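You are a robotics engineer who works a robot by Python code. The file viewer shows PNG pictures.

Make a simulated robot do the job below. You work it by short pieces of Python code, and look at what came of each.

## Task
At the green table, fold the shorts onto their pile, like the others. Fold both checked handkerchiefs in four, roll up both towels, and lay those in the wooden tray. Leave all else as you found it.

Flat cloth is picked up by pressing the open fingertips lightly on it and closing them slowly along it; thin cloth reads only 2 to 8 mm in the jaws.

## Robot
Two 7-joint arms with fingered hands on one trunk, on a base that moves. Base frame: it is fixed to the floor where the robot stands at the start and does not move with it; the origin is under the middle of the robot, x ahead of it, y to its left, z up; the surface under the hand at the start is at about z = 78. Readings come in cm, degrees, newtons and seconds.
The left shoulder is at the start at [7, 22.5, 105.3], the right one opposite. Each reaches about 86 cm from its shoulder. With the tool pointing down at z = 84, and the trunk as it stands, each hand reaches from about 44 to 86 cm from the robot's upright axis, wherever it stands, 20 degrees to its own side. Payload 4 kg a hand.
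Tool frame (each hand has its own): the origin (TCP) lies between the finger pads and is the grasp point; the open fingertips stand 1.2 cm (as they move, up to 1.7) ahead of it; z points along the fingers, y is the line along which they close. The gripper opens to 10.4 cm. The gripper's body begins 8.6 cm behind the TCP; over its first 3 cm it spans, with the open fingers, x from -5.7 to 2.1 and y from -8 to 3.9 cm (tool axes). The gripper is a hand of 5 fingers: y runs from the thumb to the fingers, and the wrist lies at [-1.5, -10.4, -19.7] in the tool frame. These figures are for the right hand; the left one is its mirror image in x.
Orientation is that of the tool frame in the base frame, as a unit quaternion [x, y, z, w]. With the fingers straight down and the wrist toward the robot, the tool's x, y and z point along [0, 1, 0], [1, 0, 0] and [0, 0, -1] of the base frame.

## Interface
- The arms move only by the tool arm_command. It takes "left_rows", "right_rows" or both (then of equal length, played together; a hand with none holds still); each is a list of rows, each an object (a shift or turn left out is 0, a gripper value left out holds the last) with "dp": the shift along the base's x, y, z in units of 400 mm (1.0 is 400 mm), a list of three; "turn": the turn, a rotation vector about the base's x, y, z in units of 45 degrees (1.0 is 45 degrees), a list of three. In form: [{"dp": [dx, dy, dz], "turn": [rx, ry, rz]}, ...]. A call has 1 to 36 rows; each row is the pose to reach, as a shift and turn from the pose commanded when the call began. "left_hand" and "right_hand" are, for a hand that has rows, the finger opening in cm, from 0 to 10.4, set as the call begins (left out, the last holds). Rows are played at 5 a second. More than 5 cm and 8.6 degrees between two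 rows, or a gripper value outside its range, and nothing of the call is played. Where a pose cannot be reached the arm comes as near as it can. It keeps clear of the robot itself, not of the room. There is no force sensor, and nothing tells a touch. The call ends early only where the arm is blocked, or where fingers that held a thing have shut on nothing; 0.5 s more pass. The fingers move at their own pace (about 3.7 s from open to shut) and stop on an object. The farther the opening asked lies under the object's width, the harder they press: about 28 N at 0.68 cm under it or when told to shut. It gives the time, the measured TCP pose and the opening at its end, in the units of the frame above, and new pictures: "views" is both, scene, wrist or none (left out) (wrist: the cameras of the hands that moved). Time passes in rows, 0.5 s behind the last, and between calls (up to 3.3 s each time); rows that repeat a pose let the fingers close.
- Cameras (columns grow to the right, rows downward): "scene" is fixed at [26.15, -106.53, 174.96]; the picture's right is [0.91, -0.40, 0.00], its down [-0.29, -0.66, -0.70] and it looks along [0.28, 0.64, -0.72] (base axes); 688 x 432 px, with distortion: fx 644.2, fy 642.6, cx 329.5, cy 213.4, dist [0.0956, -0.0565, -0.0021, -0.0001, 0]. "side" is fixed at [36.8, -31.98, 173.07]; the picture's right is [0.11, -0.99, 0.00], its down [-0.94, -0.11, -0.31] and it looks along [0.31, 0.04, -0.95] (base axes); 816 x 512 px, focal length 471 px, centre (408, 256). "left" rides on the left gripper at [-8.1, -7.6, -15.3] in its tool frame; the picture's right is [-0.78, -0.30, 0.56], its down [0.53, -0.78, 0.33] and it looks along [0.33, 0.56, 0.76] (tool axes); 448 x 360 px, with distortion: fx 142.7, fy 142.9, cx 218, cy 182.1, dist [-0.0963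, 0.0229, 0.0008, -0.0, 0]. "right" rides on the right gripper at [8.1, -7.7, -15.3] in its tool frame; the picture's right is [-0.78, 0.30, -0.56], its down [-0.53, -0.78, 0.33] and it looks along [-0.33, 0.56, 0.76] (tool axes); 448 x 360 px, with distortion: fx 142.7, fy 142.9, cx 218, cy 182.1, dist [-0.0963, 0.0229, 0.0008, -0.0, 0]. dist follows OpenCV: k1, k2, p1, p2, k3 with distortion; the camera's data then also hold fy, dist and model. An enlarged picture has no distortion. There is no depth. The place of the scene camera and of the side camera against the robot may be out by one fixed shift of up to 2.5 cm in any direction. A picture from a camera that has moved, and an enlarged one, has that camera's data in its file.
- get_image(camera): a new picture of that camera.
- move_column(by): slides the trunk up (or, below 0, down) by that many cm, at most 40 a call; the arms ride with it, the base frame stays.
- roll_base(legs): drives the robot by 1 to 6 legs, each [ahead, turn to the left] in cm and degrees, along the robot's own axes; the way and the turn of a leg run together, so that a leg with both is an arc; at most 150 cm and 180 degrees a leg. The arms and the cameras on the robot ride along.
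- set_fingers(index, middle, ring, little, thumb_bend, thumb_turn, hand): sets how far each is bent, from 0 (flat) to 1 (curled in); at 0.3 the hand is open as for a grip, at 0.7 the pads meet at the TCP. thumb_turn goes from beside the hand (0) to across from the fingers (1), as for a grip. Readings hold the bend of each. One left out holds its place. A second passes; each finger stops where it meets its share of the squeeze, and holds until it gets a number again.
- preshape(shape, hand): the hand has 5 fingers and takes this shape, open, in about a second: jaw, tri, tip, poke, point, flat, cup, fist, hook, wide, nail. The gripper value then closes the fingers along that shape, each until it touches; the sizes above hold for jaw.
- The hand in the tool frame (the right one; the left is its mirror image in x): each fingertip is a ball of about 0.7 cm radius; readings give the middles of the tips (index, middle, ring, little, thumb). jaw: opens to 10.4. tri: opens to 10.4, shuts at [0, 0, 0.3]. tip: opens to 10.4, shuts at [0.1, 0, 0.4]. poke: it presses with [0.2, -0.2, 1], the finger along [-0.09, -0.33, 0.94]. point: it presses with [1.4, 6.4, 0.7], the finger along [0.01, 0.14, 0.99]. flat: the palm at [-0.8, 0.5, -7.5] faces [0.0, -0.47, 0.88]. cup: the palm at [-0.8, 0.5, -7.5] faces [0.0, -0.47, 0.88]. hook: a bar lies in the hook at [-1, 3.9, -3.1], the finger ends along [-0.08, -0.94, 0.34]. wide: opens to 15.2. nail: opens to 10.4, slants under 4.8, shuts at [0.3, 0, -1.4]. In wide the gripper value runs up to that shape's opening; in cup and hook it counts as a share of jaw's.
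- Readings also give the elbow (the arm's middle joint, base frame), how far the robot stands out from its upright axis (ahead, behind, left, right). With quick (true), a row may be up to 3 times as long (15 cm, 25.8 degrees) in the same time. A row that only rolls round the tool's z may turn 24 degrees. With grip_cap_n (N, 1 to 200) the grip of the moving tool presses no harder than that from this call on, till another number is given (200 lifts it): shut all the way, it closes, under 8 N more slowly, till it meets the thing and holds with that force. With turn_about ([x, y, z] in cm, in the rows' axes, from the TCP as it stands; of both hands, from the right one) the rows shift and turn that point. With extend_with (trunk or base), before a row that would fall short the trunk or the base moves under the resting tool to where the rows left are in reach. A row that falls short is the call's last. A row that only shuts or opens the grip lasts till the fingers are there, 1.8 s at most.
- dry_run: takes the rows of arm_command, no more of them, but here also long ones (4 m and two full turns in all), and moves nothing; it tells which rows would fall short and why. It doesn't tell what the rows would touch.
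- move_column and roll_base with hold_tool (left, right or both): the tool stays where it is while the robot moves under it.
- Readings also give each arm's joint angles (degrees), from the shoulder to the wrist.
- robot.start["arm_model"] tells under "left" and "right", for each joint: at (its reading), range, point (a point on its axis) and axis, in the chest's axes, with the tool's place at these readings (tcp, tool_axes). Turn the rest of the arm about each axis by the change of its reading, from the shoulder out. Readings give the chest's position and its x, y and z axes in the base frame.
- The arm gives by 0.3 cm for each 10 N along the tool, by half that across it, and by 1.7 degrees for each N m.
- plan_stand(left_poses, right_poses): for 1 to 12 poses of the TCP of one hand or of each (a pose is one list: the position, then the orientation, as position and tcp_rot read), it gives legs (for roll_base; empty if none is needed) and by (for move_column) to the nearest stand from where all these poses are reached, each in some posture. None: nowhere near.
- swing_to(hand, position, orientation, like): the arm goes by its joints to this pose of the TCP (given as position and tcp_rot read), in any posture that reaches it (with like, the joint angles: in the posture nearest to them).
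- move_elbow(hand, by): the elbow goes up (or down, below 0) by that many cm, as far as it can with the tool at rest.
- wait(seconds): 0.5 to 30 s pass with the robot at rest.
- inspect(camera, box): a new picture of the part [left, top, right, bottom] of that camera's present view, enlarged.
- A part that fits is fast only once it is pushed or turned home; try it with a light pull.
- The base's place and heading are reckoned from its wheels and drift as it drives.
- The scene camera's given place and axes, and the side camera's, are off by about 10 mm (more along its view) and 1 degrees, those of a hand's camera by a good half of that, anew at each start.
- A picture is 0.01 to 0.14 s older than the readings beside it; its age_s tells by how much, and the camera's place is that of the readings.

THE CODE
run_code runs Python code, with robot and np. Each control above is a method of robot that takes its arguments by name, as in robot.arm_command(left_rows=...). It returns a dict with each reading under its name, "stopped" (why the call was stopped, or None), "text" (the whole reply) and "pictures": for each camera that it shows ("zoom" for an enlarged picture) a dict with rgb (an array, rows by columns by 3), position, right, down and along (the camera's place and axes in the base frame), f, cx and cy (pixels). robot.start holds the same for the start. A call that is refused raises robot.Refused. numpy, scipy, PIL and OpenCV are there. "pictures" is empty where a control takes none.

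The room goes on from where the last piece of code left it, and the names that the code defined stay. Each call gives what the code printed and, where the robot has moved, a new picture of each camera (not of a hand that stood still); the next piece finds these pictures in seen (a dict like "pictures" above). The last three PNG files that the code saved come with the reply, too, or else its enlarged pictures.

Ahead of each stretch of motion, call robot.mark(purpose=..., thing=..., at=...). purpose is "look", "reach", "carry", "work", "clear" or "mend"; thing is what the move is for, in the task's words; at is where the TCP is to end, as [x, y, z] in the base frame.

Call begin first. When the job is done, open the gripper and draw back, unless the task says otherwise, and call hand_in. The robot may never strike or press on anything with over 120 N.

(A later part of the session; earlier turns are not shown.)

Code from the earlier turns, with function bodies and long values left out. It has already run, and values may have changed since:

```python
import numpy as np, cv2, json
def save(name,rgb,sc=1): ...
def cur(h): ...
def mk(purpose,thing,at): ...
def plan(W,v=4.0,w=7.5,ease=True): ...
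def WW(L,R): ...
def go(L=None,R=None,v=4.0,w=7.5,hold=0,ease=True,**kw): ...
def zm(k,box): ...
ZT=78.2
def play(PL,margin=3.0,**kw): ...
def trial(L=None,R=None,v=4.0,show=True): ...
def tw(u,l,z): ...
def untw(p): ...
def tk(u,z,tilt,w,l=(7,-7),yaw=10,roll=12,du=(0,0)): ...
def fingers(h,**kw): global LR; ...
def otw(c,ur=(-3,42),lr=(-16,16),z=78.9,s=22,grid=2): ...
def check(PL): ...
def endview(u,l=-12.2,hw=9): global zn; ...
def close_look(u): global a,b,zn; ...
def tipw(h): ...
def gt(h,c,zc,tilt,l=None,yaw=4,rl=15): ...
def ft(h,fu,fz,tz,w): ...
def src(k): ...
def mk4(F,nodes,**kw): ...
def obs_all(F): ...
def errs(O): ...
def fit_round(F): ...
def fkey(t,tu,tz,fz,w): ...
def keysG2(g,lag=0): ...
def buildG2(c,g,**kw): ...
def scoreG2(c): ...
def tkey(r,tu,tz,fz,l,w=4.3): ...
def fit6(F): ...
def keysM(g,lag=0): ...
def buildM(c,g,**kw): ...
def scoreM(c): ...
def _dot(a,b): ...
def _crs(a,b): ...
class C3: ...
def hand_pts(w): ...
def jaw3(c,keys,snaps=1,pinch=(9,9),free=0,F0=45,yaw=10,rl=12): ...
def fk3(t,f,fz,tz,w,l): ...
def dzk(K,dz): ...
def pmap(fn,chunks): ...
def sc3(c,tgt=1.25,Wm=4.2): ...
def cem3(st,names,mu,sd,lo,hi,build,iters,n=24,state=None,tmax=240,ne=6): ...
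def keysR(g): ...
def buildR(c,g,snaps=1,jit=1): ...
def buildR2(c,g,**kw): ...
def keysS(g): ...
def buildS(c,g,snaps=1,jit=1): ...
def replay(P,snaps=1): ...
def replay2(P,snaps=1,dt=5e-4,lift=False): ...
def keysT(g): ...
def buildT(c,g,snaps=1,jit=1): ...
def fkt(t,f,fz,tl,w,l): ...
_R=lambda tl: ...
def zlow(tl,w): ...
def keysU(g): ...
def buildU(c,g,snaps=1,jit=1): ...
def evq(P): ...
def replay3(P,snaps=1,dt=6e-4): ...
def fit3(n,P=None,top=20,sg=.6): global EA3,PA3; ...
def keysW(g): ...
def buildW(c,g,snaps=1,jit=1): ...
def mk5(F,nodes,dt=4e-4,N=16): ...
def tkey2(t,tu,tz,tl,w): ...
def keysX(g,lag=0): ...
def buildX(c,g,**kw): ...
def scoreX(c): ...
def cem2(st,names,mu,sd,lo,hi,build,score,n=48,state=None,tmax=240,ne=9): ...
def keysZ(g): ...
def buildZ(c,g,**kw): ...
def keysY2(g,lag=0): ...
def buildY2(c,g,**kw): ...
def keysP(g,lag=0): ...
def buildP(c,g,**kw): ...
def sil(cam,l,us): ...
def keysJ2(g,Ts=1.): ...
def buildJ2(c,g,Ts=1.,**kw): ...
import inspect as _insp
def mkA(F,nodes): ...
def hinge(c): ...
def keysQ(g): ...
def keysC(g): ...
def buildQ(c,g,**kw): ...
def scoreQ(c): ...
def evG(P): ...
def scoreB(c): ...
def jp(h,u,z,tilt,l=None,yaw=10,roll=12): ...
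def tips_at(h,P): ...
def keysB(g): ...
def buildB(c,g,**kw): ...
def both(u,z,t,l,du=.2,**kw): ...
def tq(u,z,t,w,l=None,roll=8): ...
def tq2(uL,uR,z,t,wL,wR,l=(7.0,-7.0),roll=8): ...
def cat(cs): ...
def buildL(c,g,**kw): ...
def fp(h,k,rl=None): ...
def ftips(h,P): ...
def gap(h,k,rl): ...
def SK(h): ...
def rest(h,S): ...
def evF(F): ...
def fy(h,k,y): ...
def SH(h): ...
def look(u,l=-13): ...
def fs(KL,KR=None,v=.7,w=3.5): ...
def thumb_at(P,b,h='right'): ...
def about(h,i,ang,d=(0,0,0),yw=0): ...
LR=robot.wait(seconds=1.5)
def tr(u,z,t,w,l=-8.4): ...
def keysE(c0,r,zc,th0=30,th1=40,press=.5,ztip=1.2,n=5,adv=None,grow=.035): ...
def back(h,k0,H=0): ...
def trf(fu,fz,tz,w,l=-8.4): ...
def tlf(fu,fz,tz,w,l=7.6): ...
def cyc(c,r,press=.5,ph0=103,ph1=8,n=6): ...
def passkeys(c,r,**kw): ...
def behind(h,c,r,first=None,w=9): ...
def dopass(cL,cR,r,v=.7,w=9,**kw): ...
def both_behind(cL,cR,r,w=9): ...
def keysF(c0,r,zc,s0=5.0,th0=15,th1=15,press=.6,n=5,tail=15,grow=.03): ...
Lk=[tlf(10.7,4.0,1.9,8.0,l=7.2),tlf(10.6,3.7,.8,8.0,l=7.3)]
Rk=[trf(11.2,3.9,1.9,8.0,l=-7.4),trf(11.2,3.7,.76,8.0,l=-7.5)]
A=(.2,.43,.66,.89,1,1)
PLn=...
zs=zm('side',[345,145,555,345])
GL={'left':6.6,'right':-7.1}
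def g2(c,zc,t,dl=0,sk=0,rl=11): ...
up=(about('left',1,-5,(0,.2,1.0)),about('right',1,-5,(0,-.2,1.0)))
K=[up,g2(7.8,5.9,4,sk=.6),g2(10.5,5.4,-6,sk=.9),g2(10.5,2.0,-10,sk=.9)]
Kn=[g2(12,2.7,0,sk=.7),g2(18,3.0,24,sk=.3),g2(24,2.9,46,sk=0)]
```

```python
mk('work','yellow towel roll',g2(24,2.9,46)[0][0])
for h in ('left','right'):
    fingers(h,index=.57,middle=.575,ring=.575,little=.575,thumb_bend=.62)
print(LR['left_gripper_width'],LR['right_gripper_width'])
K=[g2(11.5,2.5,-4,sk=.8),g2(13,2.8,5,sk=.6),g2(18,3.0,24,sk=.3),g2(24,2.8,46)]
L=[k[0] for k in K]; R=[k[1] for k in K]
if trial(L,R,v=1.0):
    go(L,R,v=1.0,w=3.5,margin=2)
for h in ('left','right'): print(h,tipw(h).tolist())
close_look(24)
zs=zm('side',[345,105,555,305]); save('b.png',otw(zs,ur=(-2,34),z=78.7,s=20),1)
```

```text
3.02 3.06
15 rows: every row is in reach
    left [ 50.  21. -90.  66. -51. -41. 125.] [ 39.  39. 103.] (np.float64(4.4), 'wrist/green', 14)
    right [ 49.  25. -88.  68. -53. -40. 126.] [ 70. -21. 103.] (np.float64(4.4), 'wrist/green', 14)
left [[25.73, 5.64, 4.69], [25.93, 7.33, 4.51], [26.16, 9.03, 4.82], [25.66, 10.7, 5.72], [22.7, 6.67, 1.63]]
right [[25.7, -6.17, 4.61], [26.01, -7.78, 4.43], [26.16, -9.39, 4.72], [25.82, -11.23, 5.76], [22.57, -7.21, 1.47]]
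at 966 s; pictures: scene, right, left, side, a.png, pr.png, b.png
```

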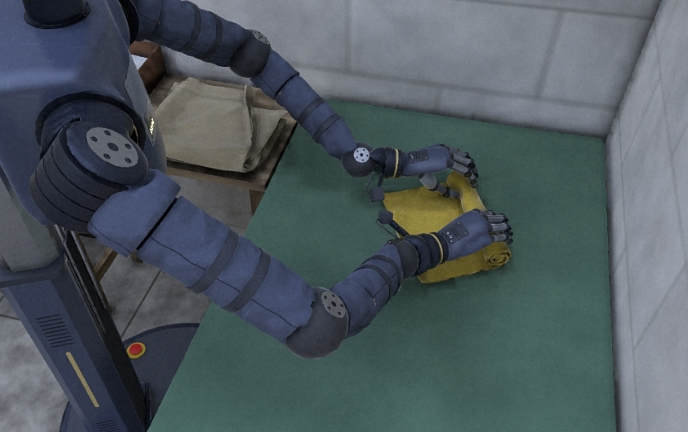

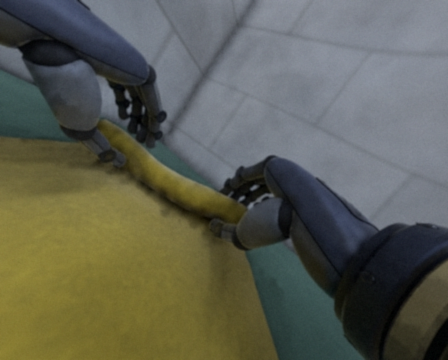

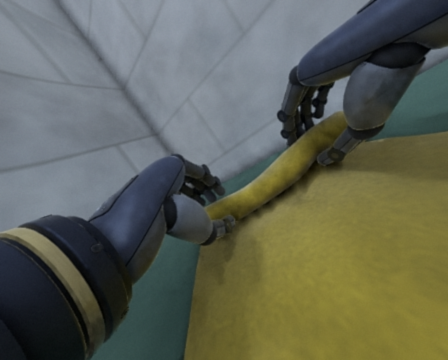

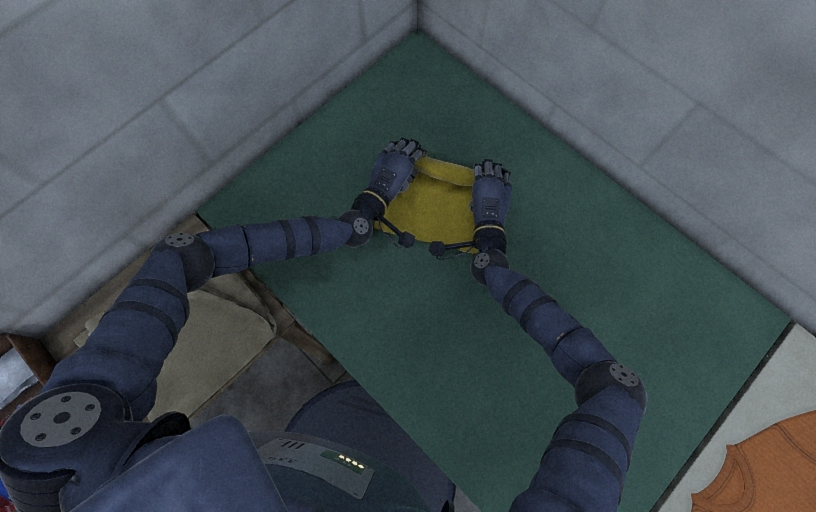

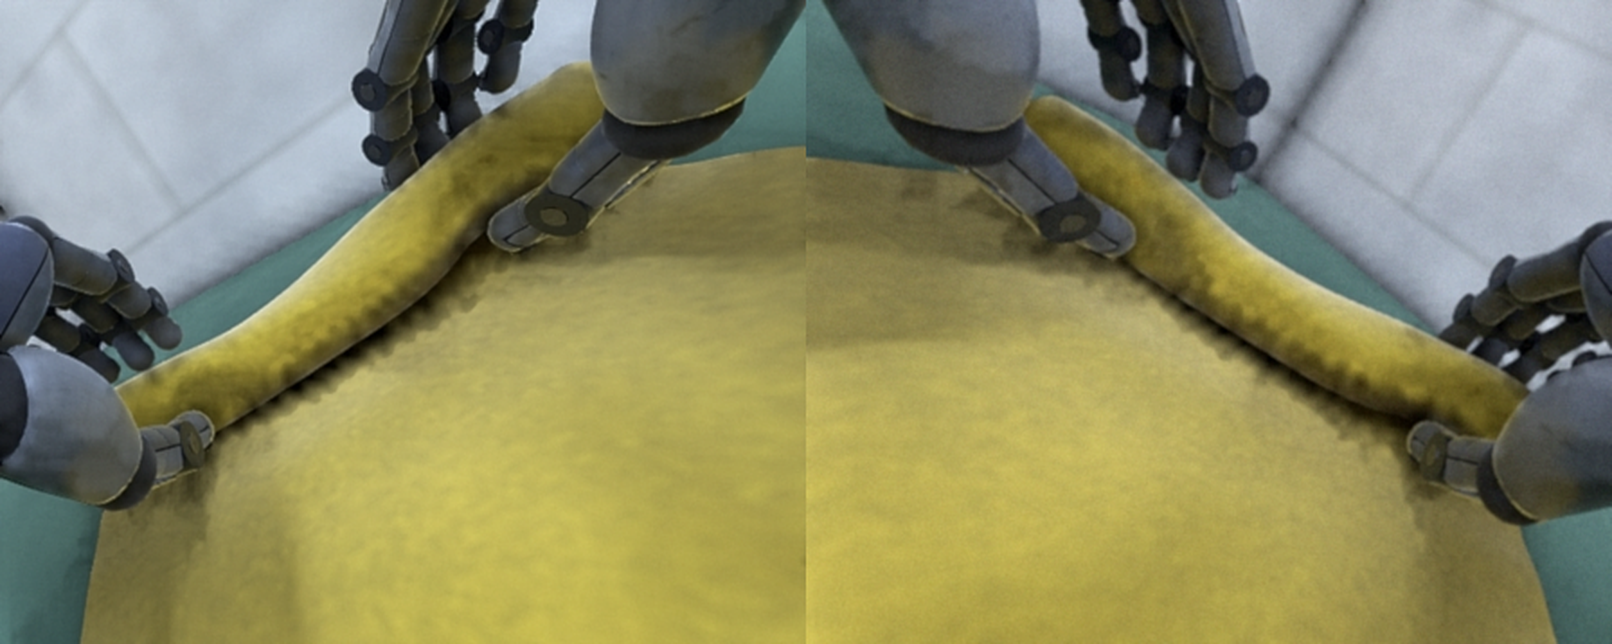

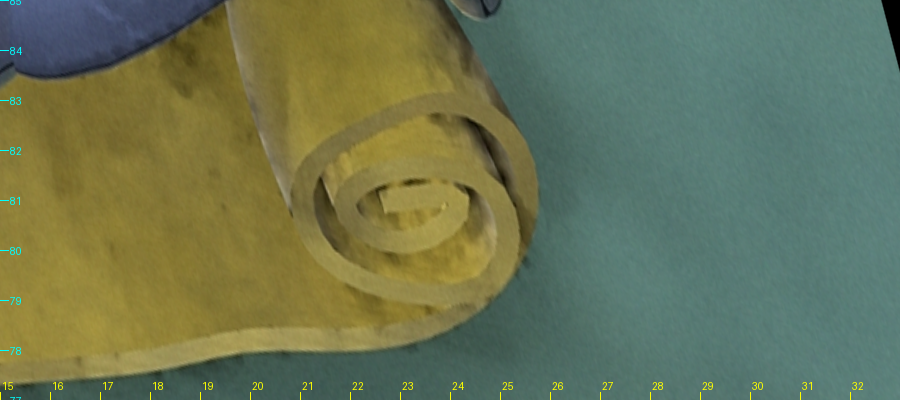

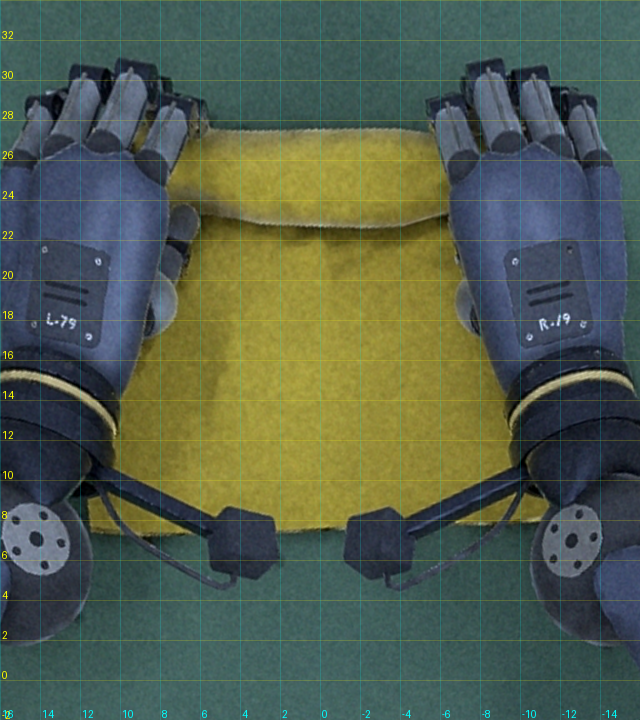

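```python
K=[g2(23.3,2.6,44),g2(21.5,2.7,38),g2(19.5,2.7,36),g2(18.2,2.65,34)]
L=[k[0] for k in K]; R=[k[1] for k in K]
mk('work','yellow towel roll',L[-1][0])
if trial(L,R,v=.6):
    go(L,R,v=.6,w=3.5,margin=2)
for h in ('left','right'): print(h,tipw(h).tolist())
close_look(21.5)
zs=zm('side',[345,105,555,305]); save('b.png',otw(zs,ur=(-2,34),z=78.7,s=20),1)
```

```text
11 rows: every row is in reach
    left [ 52.  28. -92.  83. -28. -44. 107.] [ 37.  42. 104.] (np.float64(4.6), 'wrist/green', 0)
    right [ 51.  33. -91.  86. -29. -43. 109.] [ 71. -25. 105.] (np.float64(4.6), 'wrist/green', 0)
left [[20.25, 5.65, 4.17], [20.4, 7.33, 3.94], [20.68, 9.04, 4.19], [20.37, 10.7, 5.17], [16.66, 6.64, 1.78]]
right [[20.19, -6.16, 4.11], [20.45, -7.76, 3.86], [20.65, -9.37, 4.11], [20.54, -11.21, 5.2], [16.47, -7.18, 1.68]]
at 968 s; pictures: scene, right, left, side, a.png, pr.png, b.png
```

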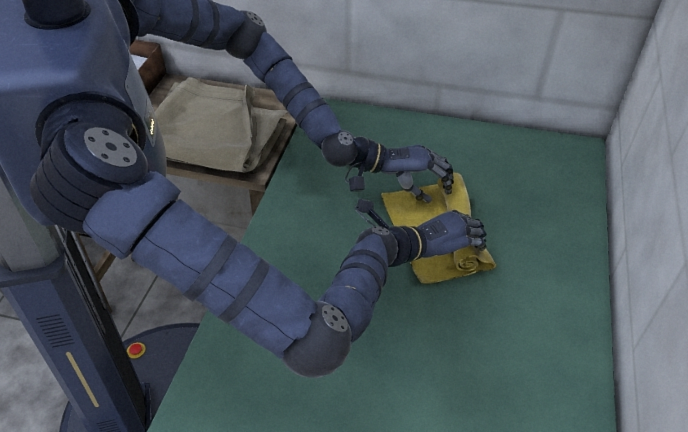

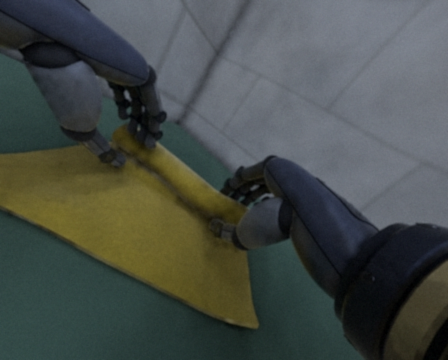

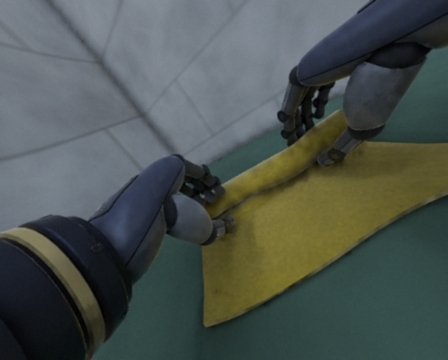

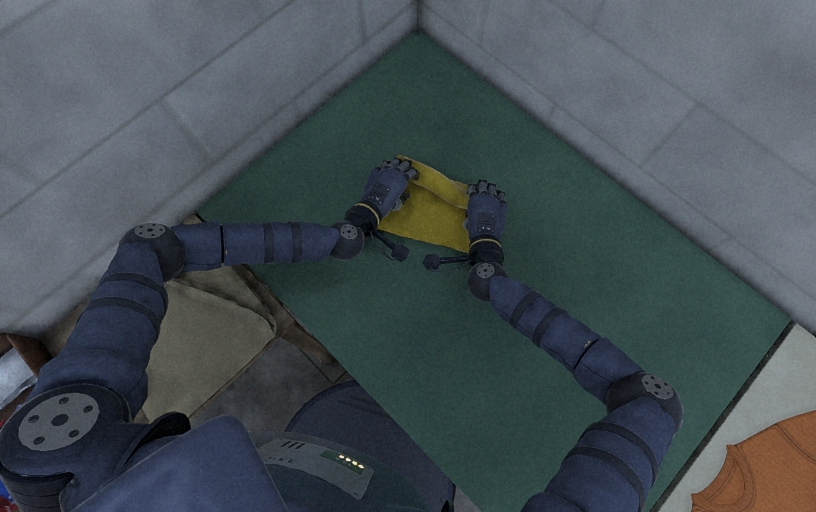

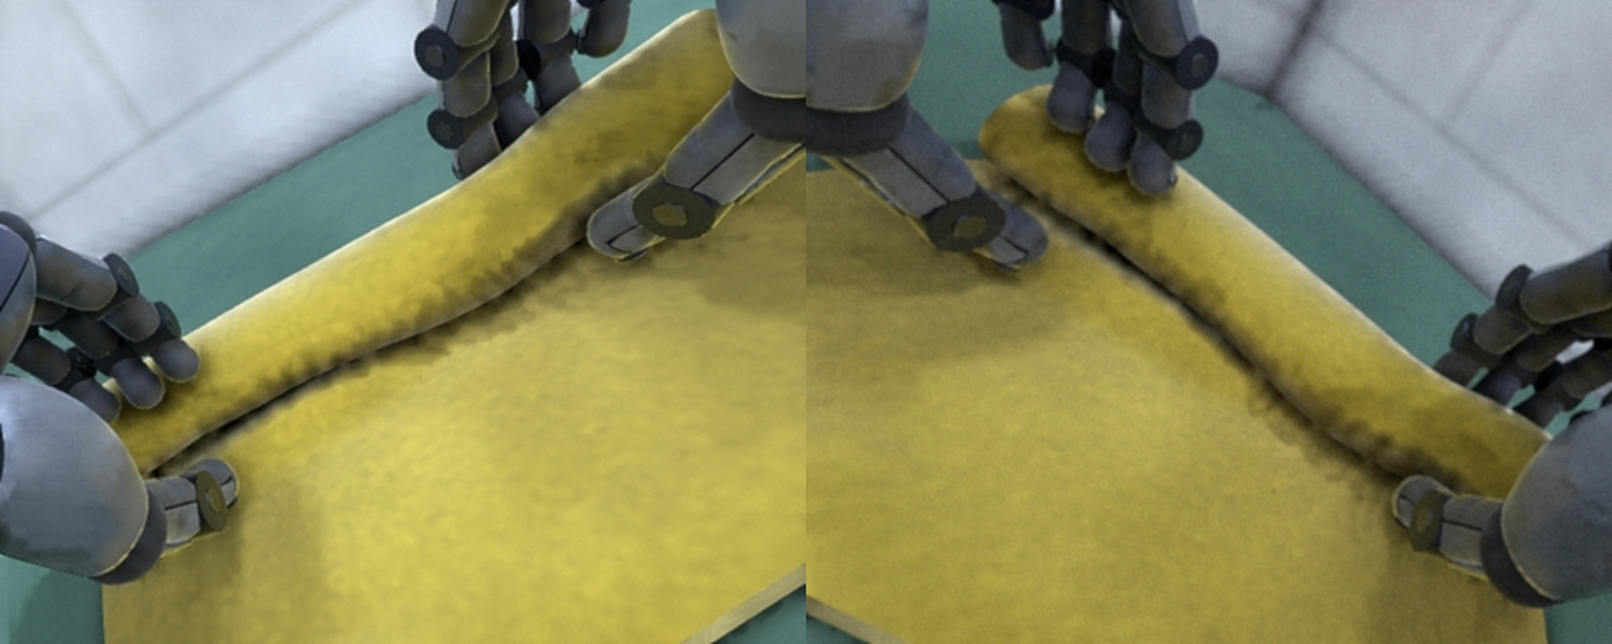

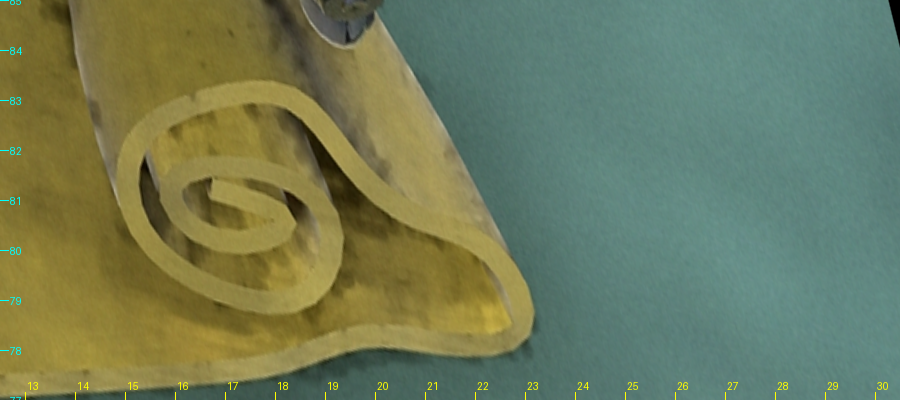

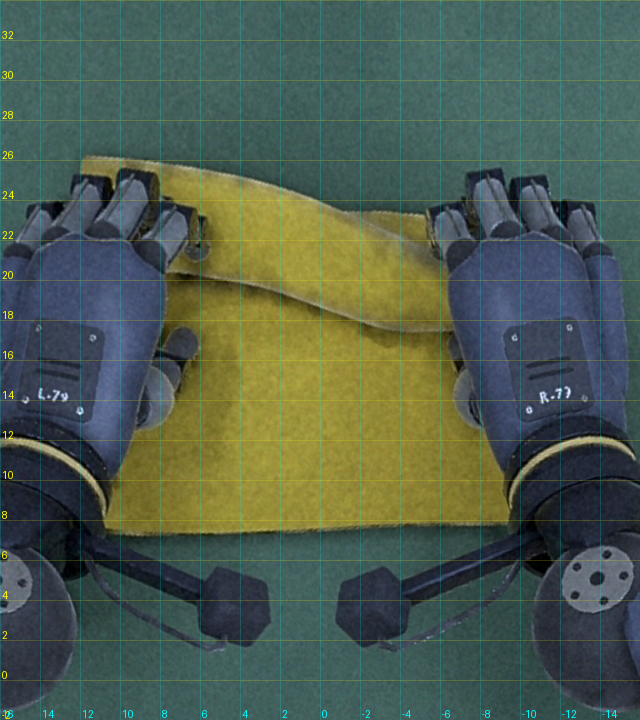

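```python
mk('mend','yellow towel roll',g2(23.7,2.65,47)[1][0])
go(R=[g2(20.5,2.75,39)[1],g2(23.7,2.65,47)[1]],v=.8,w=3.5,margin=2)
fingers('right',thumb_bend=.55)
print(tipw('right').tolist())
close_look(22.5)
zs=zm('side',[345,105,555,305]); save('b.png',otw(zs,ur=(-2,34),z=78.7,s=20),1)
print(keysF(22.7,2.3,2.0).round(2))
```

```text
[[25.3, -6.16, 4.53], [25.67, -7.74, 4.35], [25.81, -9.35, 4.65], [25.46, -11.19, 5.69], [21.89, -7.38, 0.86]]
[[28.16  3.05 15.   22.7 ]
 [26.2   3.37 15.   21.7 ]
 [24.24  3.69 15.   20.7 ]
 [22.28  4.01 15.   19.7 ]
 [20.33  4.32 15.   18.7 ]
 [18.37  4.64 15.   17.7 ]
 [17.1   4.58 15.   17.1 ]]
at 971 s; pictures: scene, right, side, a.png, pr.png, b.png
```

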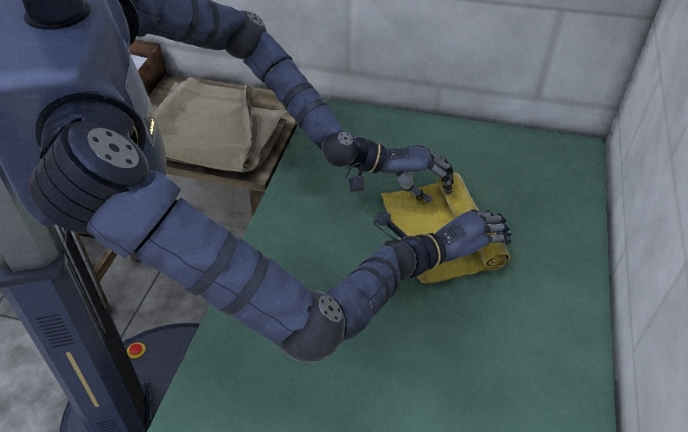

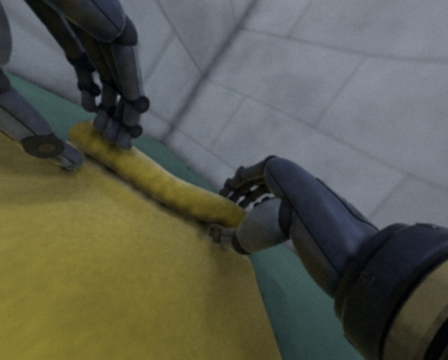

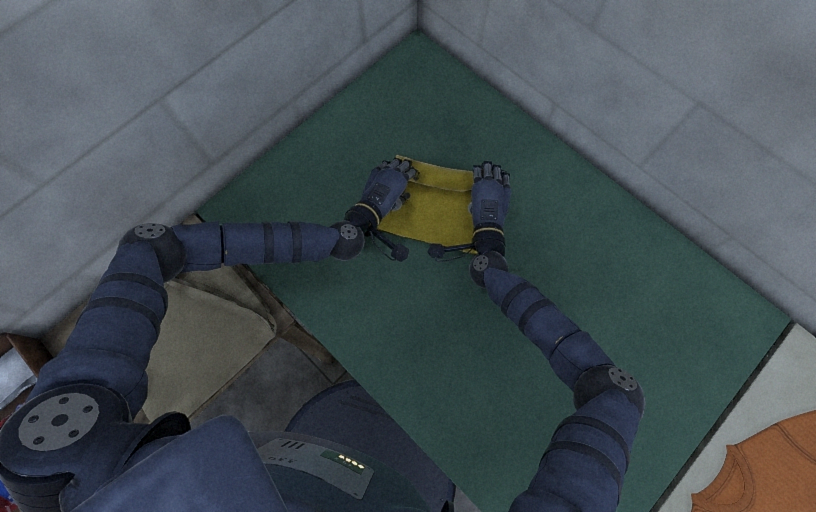

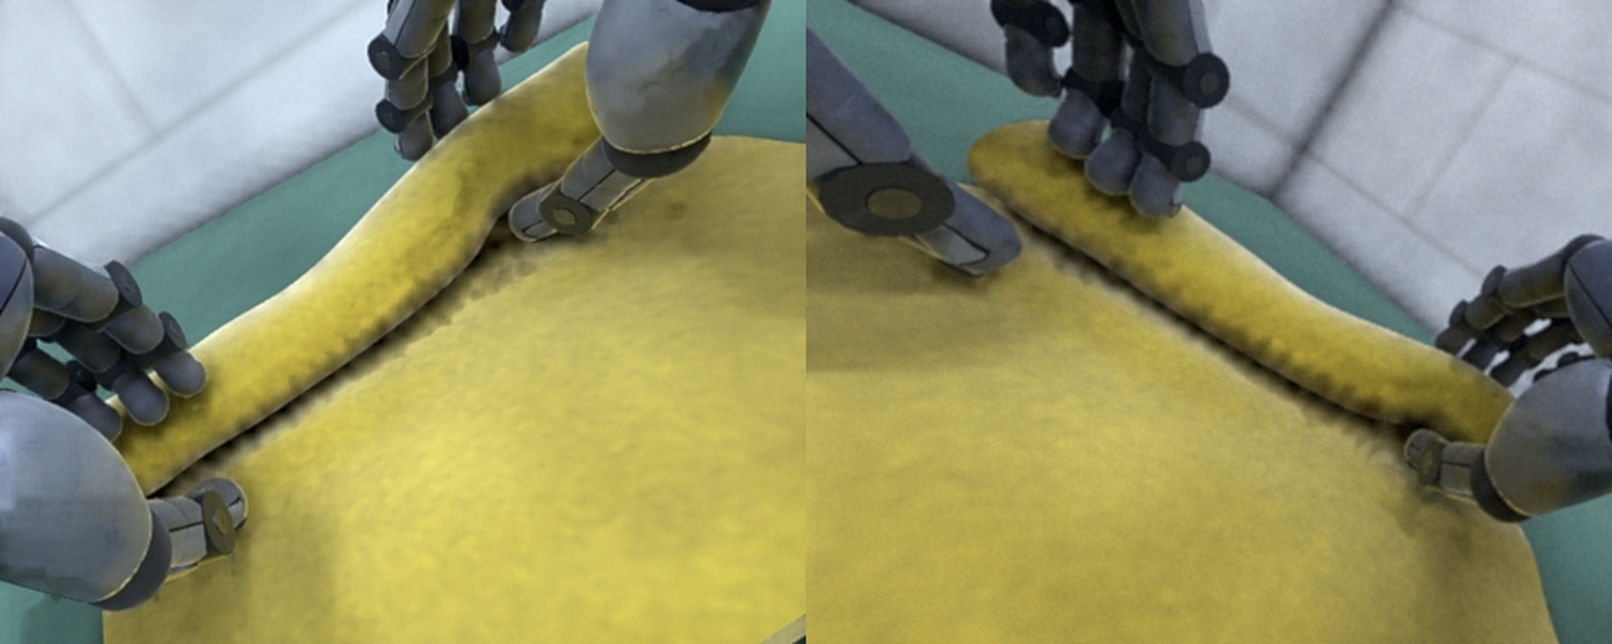

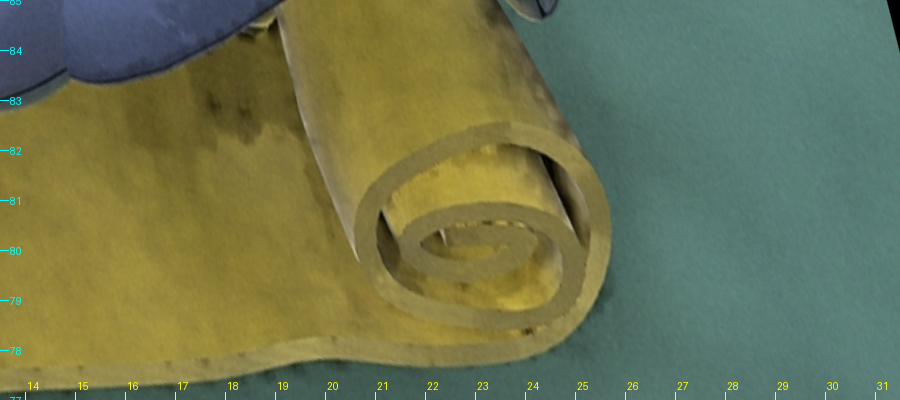

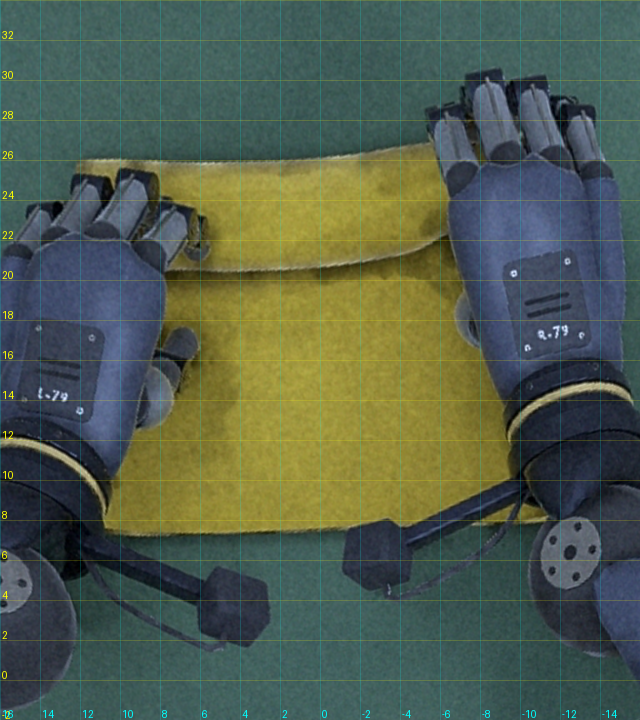

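```python
KF=keysF(23.0,2.3,1.95,press=.6); print(KF.round(2)[[0,-1]])
k0=tuple(KF[0][:3])
mk('work','yellow towel roll',g2(20.3,2.9,34)[1][0])
go(R=[g2(22.6,2.8,41)[1],g2(20.6,2.85,34)[1],g2(20.2,5.6,30)[1]],v=[.6,.6,1.2],w=3.5,margin=2)
Rr=[fy('right',(k0[0]-.5,k0[1]+3.0,k0[2]),18),fp('right',(k0[0]+.2,k0[1]+1.2,k0[2]))]
print(cur('right')[0],Rr[0][0],Rr[1][0])
trial(R=Rr,v=1.5)
trial(R=Rr+[fp('right',k) for k in KF],v=1.5)
trial(L=[g2(18,5.5,30)[0],fy('left',(k0[0]-.5,k0[1]+3.0,k0[2]),18)]+[fp('left',k) for k in KF],v=1.5)
endview(22.5)
zs=zm('side',[345,105,555,305]); save('b.png',otw(zs,ur=(-2,34),z=78.7,s=20),1)
```

```text
[[28.46  3.   15.   23.  ]
 [17.4   4.53 15.   17.4 ]]
[88.98 18.82 84.11] [88.08 18.76 78.15] [89.17 18.39 76.33]
7 rows: every row is in reach
    right [ 55.  30. -93.  70. -20. -19. 100.] [ 72. -22. 105.] (np.float64(6.5), 'cam/green', 6)
15 rows: every row is in reach
    right [ 47.  41. -93.  95. -25. -34.  98.] [ 70. -30. 105.] (np.float64(5.3), 'cam/green', 6)
17 rows: every row is in reach
    left [ 50.  36. -97.  94. -23. -37.  99.] [ 33.  44. 105.] (np.float64(5.3), 'cam/green', 8)
at 973 s; pictures: scene, right, side, pr.png, b.png
```

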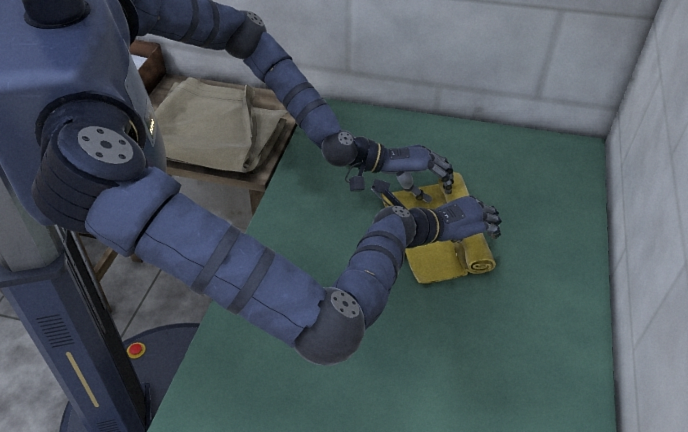

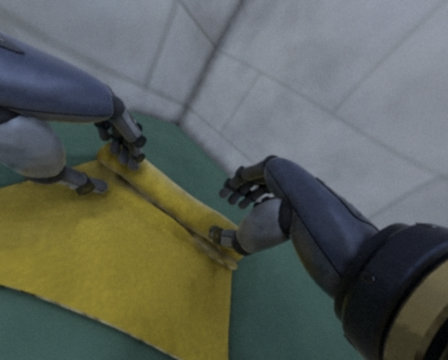

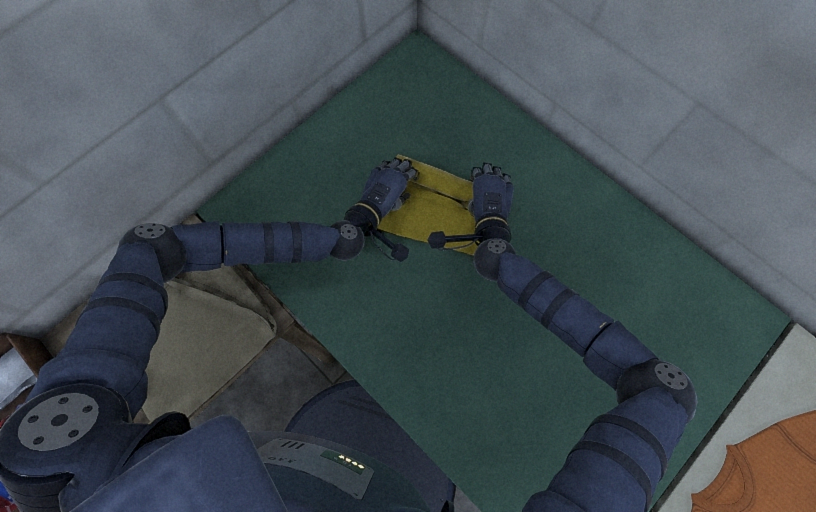

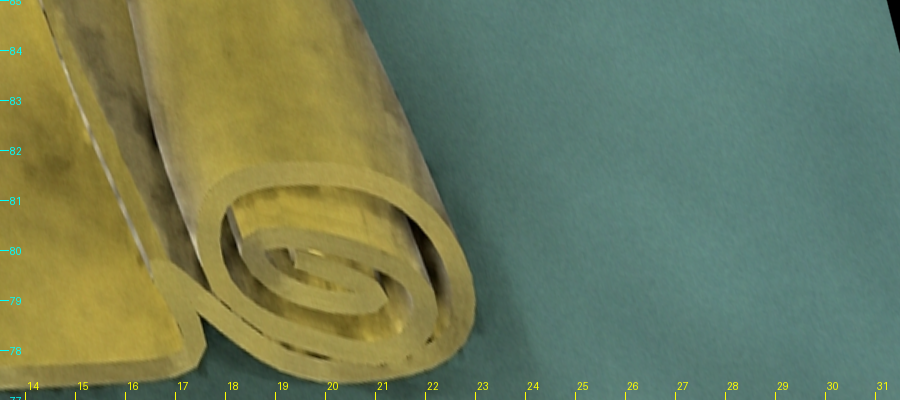

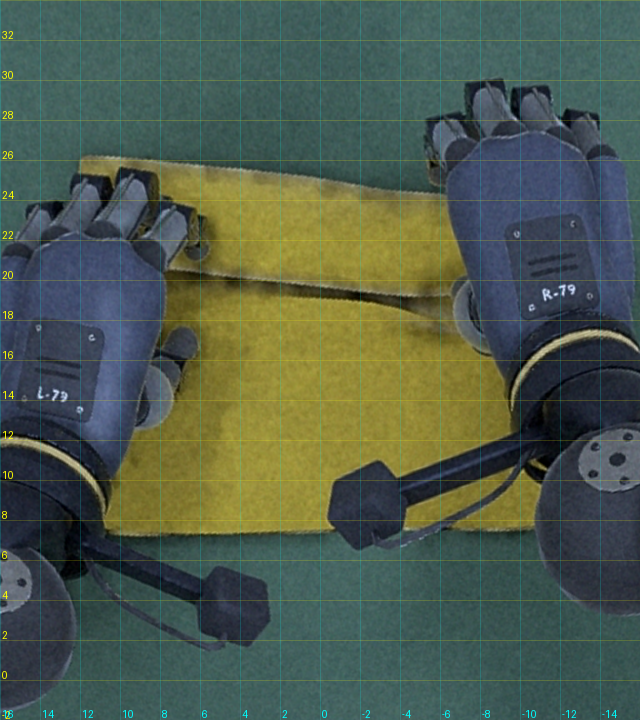

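```python
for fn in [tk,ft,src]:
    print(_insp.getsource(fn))
hits=[]
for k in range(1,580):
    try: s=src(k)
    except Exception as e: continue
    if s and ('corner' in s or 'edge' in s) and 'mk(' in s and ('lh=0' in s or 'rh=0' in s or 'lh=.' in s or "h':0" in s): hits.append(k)
print(hits)
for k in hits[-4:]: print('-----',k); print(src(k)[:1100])
```

```text
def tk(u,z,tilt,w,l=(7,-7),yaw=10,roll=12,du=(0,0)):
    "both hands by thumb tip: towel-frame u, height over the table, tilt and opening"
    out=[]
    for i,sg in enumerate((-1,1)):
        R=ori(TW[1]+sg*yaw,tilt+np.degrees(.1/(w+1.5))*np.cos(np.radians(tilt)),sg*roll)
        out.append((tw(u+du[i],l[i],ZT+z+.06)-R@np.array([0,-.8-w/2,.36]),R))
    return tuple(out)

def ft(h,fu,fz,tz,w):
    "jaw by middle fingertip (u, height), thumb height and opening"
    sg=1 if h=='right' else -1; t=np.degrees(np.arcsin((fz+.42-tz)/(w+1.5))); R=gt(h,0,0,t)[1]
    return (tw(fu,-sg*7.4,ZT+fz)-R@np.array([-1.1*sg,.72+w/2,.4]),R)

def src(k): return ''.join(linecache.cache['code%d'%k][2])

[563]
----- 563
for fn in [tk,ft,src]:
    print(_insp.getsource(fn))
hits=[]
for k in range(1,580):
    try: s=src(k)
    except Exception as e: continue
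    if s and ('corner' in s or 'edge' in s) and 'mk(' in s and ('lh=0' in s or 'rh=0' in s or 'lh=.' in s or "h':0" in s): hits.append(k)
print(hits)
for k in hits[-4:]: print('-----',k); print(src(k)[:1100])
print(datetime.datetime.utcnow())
at 973 s; pictures: none, as the robot has not moved
```

```python
import re
hits=[]
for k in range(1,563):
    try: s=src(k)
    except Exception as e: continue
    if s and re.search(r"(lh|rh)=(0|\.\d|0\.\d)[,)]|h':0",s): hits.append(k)
print(hits)
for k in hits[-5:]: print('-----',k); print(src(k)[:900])
```

```text
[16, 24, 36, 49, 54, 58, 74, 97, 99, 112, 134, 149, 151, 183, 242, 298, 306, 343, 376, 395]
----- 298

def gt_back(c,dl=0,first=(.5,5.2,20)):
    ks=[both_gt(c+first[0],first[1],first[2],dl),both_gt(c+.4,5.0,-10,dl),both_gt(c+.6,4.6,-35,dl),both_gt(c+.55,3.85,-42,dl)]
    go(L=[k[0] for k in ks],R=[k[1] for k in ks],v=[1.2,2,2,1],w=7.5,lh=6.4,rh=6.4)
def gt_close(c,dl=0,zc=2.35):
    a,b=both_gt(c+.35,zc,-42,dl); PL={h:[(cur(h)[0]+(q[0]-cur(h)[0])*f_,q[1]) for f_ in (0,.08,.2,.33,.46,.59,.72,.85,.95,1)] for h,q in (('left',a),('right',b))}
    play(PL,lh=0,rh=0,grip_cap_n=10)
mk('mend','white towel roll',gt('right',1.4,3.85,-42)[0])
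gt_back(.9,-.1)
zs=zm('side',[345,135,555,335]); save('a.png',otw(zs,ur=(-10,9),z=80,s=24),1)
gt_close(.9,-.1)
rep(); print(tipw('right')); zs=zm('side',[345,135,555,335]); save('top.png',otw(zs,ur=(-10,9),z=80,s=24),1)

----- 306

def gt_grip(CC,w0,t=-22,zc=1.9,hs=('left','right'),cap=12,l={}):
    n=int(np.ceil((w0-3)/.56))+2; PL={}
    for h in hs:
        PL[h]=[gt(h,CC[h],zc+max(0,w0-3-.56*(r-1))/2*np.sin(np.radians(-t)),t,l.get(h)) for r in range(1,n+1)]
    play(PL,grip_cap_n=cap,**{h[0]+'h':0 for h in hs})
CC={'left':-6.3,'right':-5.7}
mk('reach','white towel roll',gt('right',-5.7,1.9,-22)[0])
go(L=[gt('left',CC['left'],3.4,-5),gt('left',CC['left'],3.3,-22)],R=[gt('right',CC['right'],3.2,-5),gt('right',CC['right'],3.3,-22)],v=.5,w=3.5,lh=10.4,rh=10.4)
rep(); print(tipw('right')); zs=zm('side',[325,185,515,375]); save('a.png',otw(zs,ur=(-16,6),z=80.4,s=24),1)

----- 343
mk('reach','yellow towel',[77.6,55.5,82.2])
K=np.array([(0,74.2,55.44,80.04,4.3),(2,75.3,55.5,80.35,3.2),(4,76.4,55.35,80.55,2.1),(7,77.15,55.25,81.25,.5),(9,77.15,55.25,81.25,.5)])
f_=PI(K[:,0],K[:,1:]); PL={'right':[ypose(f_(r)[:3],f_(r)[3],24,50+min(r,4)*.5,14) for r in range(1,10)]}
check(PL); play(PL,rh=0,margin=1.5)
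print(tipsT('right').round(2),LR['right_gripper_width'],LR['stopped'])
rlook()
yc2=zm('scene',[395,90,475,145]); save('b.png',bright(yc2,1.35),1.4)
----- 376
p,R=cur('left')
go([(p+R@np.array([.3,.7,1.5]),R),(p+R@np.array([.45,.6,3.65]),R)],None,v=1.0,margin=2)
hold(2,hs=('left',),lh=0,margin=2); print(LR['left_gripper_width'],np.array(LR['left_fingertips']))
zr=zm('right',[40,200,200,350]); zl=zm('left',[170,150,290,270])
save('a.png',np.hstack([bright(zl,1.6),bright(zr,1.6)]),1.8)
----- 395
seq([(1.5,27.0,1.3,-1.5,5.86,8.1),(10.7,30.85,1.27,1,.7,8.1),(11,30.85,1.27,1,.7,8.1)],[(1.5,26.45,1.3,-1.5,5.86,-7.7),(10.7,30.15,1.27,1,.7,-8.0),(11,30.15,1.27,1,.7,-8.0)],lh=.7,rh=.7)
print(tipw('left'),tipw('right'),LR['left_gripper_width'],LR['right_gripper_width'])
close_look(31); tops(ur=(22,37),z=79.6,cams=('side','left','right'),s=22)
at 973 s; pictures: none, as the robot has not moved
```

```python
def jt(h,tu,tz,fz,w,l=None):
    sg=1 if h=='right' else -1; l={'left':7.0,'right':-7.5}[h] if l is None else l
    t=np.degrees(np.arcsin((fz+.33-tz)/(w+1.5))); R=gt(h,0,0,t,yaw=8,rl=12)[1]
    return (tw(tu,l,ZT+tz)-R@np.array([0,-.8-w/2,.33]),R)
mk('mend','yellow towel',jt('right',8.3,.85,3.0,10.2)[0])
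Rr=[jt('right',12.5,4.6,7.0,6.5),jt('right',8.6,2.4,4.4,8.0),jt('right',8.3,.85,3.0,8.0)]
if trial(R=Rr,v=1.2):
    go(R=Rr,v=[1.3,1.2,.6],w=4.5,margin=2,rh=8.0)
    print(tipw('right').tolist(),LR['right_gripper_width'])
    play({'right':[jt('right',8.3,.85,3.0,w) for w in (8.5,9.05,9.6,10.15,10.3)]},rh=10.3,margin=2)
    print(tipw('right').tolist(),LR['right_gripper_width'])
close_look(21)
zs=zm('side',[345,105,555,305]); save('b.png',otw(zs,ur=(-2,34),z=78.7,s=20),1)
```

```text
9 rows: every row is in reach
    right [ 59.  36. -96.  95.   4. -44.  94.] [ 73. -26. 108.] (np.float64(13.2), 'wrist/green', 0)
[[17.28, -5.65, 3.28], [17.54, -7.35, 3.09], [17.8, -8.88, 3.2], [17.88, -10.69, 4.2], [8.22, -7.54, 0.94]] 8.17
[[19.51, -5.31, 3.46], [19.95, -6.86, 3.01], [20.24, -8.51, 3.12], [19.92, -10.46, 4.71], [8.34, -7.52, 1.08]] 10.33
at 977 s; pictures: scene, right, side, a.png, pr.png, b.png
```

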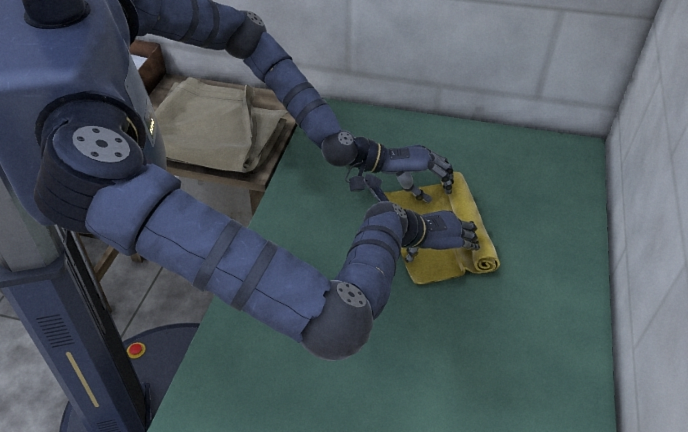

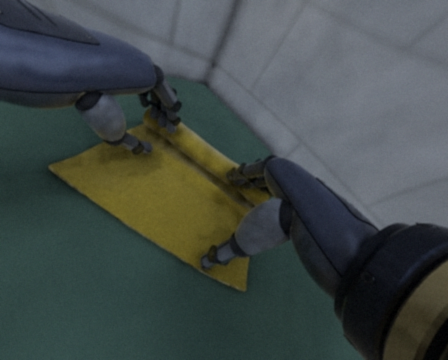

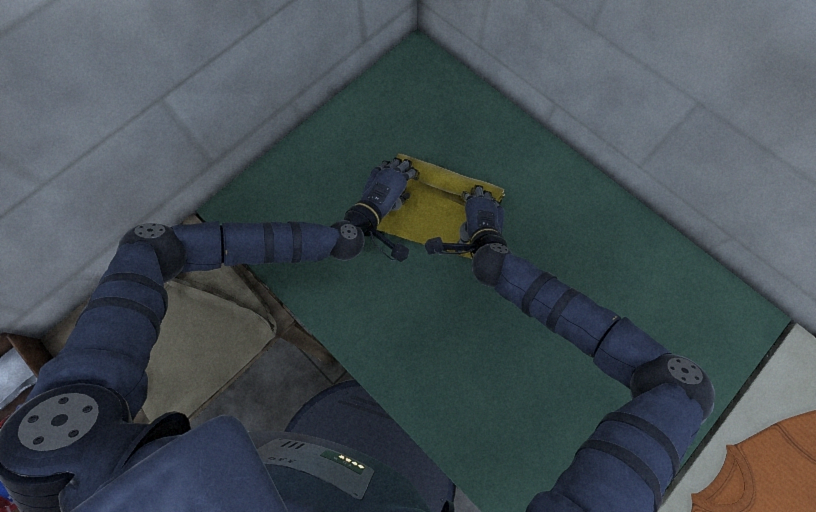

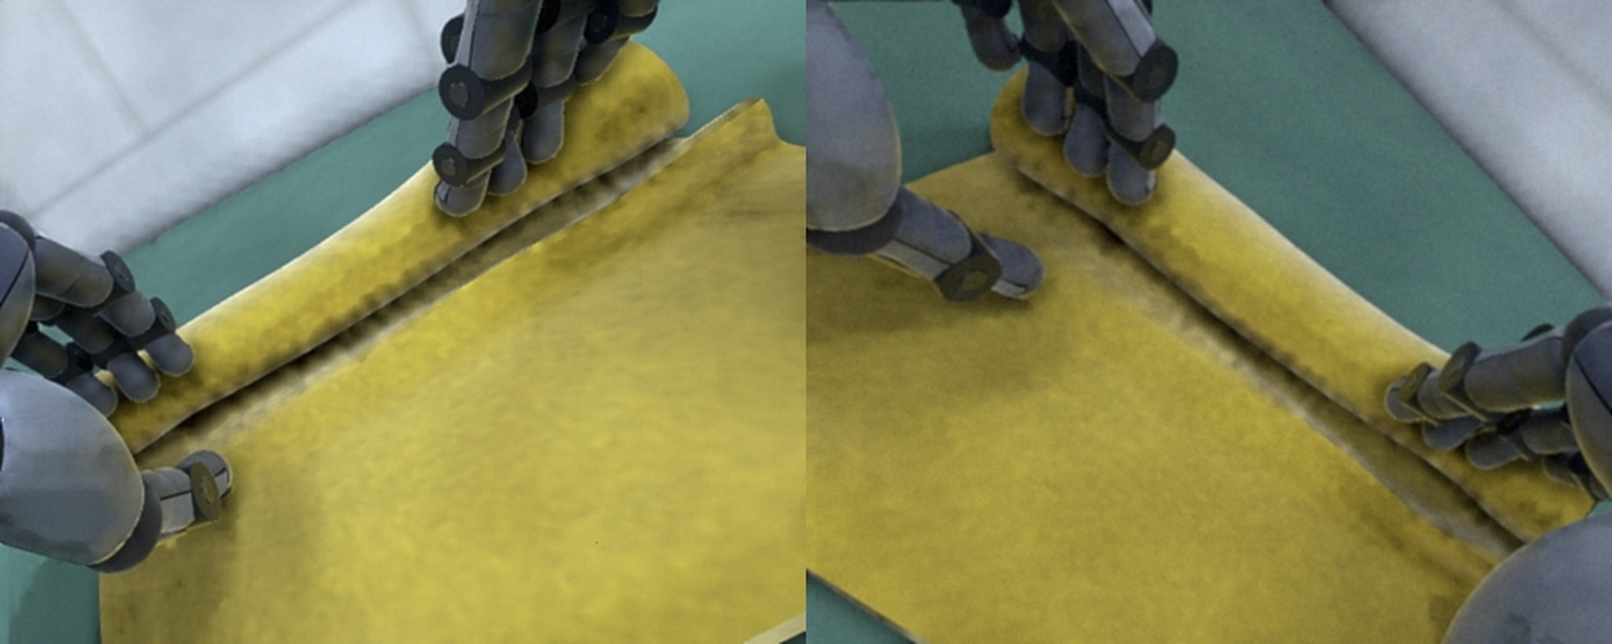

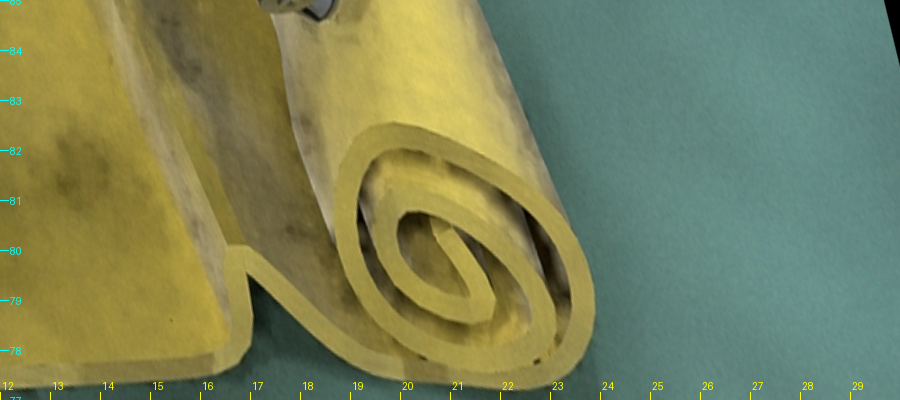

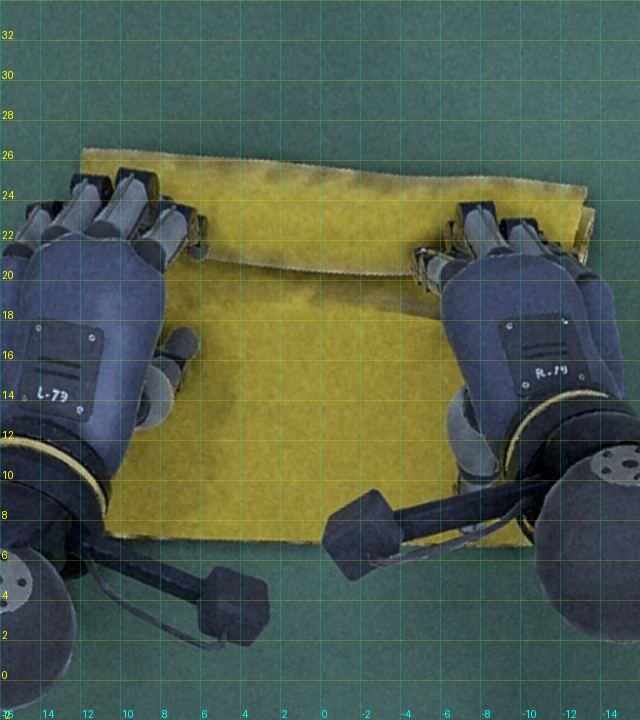

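```python
E0={'left':7.6,'right':7.3}; w0=5.2
mk('reach','yellow towel tail',jt('left',E0['left'],.75,.9,w0)[0])
L=[g2(17.6,4.0,30)[0],jt('left',9.5,3.0,4.2,w0),jt('left',E0['left'],1.7,1.9,w0),jt('left',E0['left'],.75,.9,w0)]
R=[jt('right',8.0,2.0,4.6,9.2),jt('right',7.3,2.4,4.0,6.5),jt('right',E0['right'],1.7,1.9,w0),jt('right',E0['right'],.75,.9,w0)]
if trial(L,R,v=1.2):
    go(L,R,v=[.7,1.3,.9,.4],w=4.5,margin=2,lh=w0,rh=w0,hold=1)
    for h in ('left','right'): print(h,tipw(h).tolist(),LR[h+'_gripper_width'])
close_look(12)
zs=zm('side',[345,105,555,305]); save('b.png',otw(zs,ur=(-2,34),z=78.7,s=20),1)
```

```text
10 rows: every row is in reach
    left [  65.   31. -101.   92.   23.  -45.   88.] [ 39.  45. 110.] (np.float64(8.9), 'elbow/wallL', 7)
    right [  64.   36. -100.   95.   22.  -43.   87.] [ 74. -25. 110.] (np.float64(14.3), 'wrist/green', 0)
left [[14.22, 5.64, 1.34], [14.47, 7.17, 1.04], [14.81, 8.84, 1.1], [15.14, 10.51, 2.0], [7.71, 7.02, 0.84]] 5.18
right [[13.75, -5.89, 1.34], [14.02, -7.63, 1.02], [14.43, -9.2, 1.01], [14.62, -10.93, 2.02], [7.37, -7.43, 0.97]] 5.11
at 980 s; pictures: scene, right, left, side, a.png, pr.png, b.png
```

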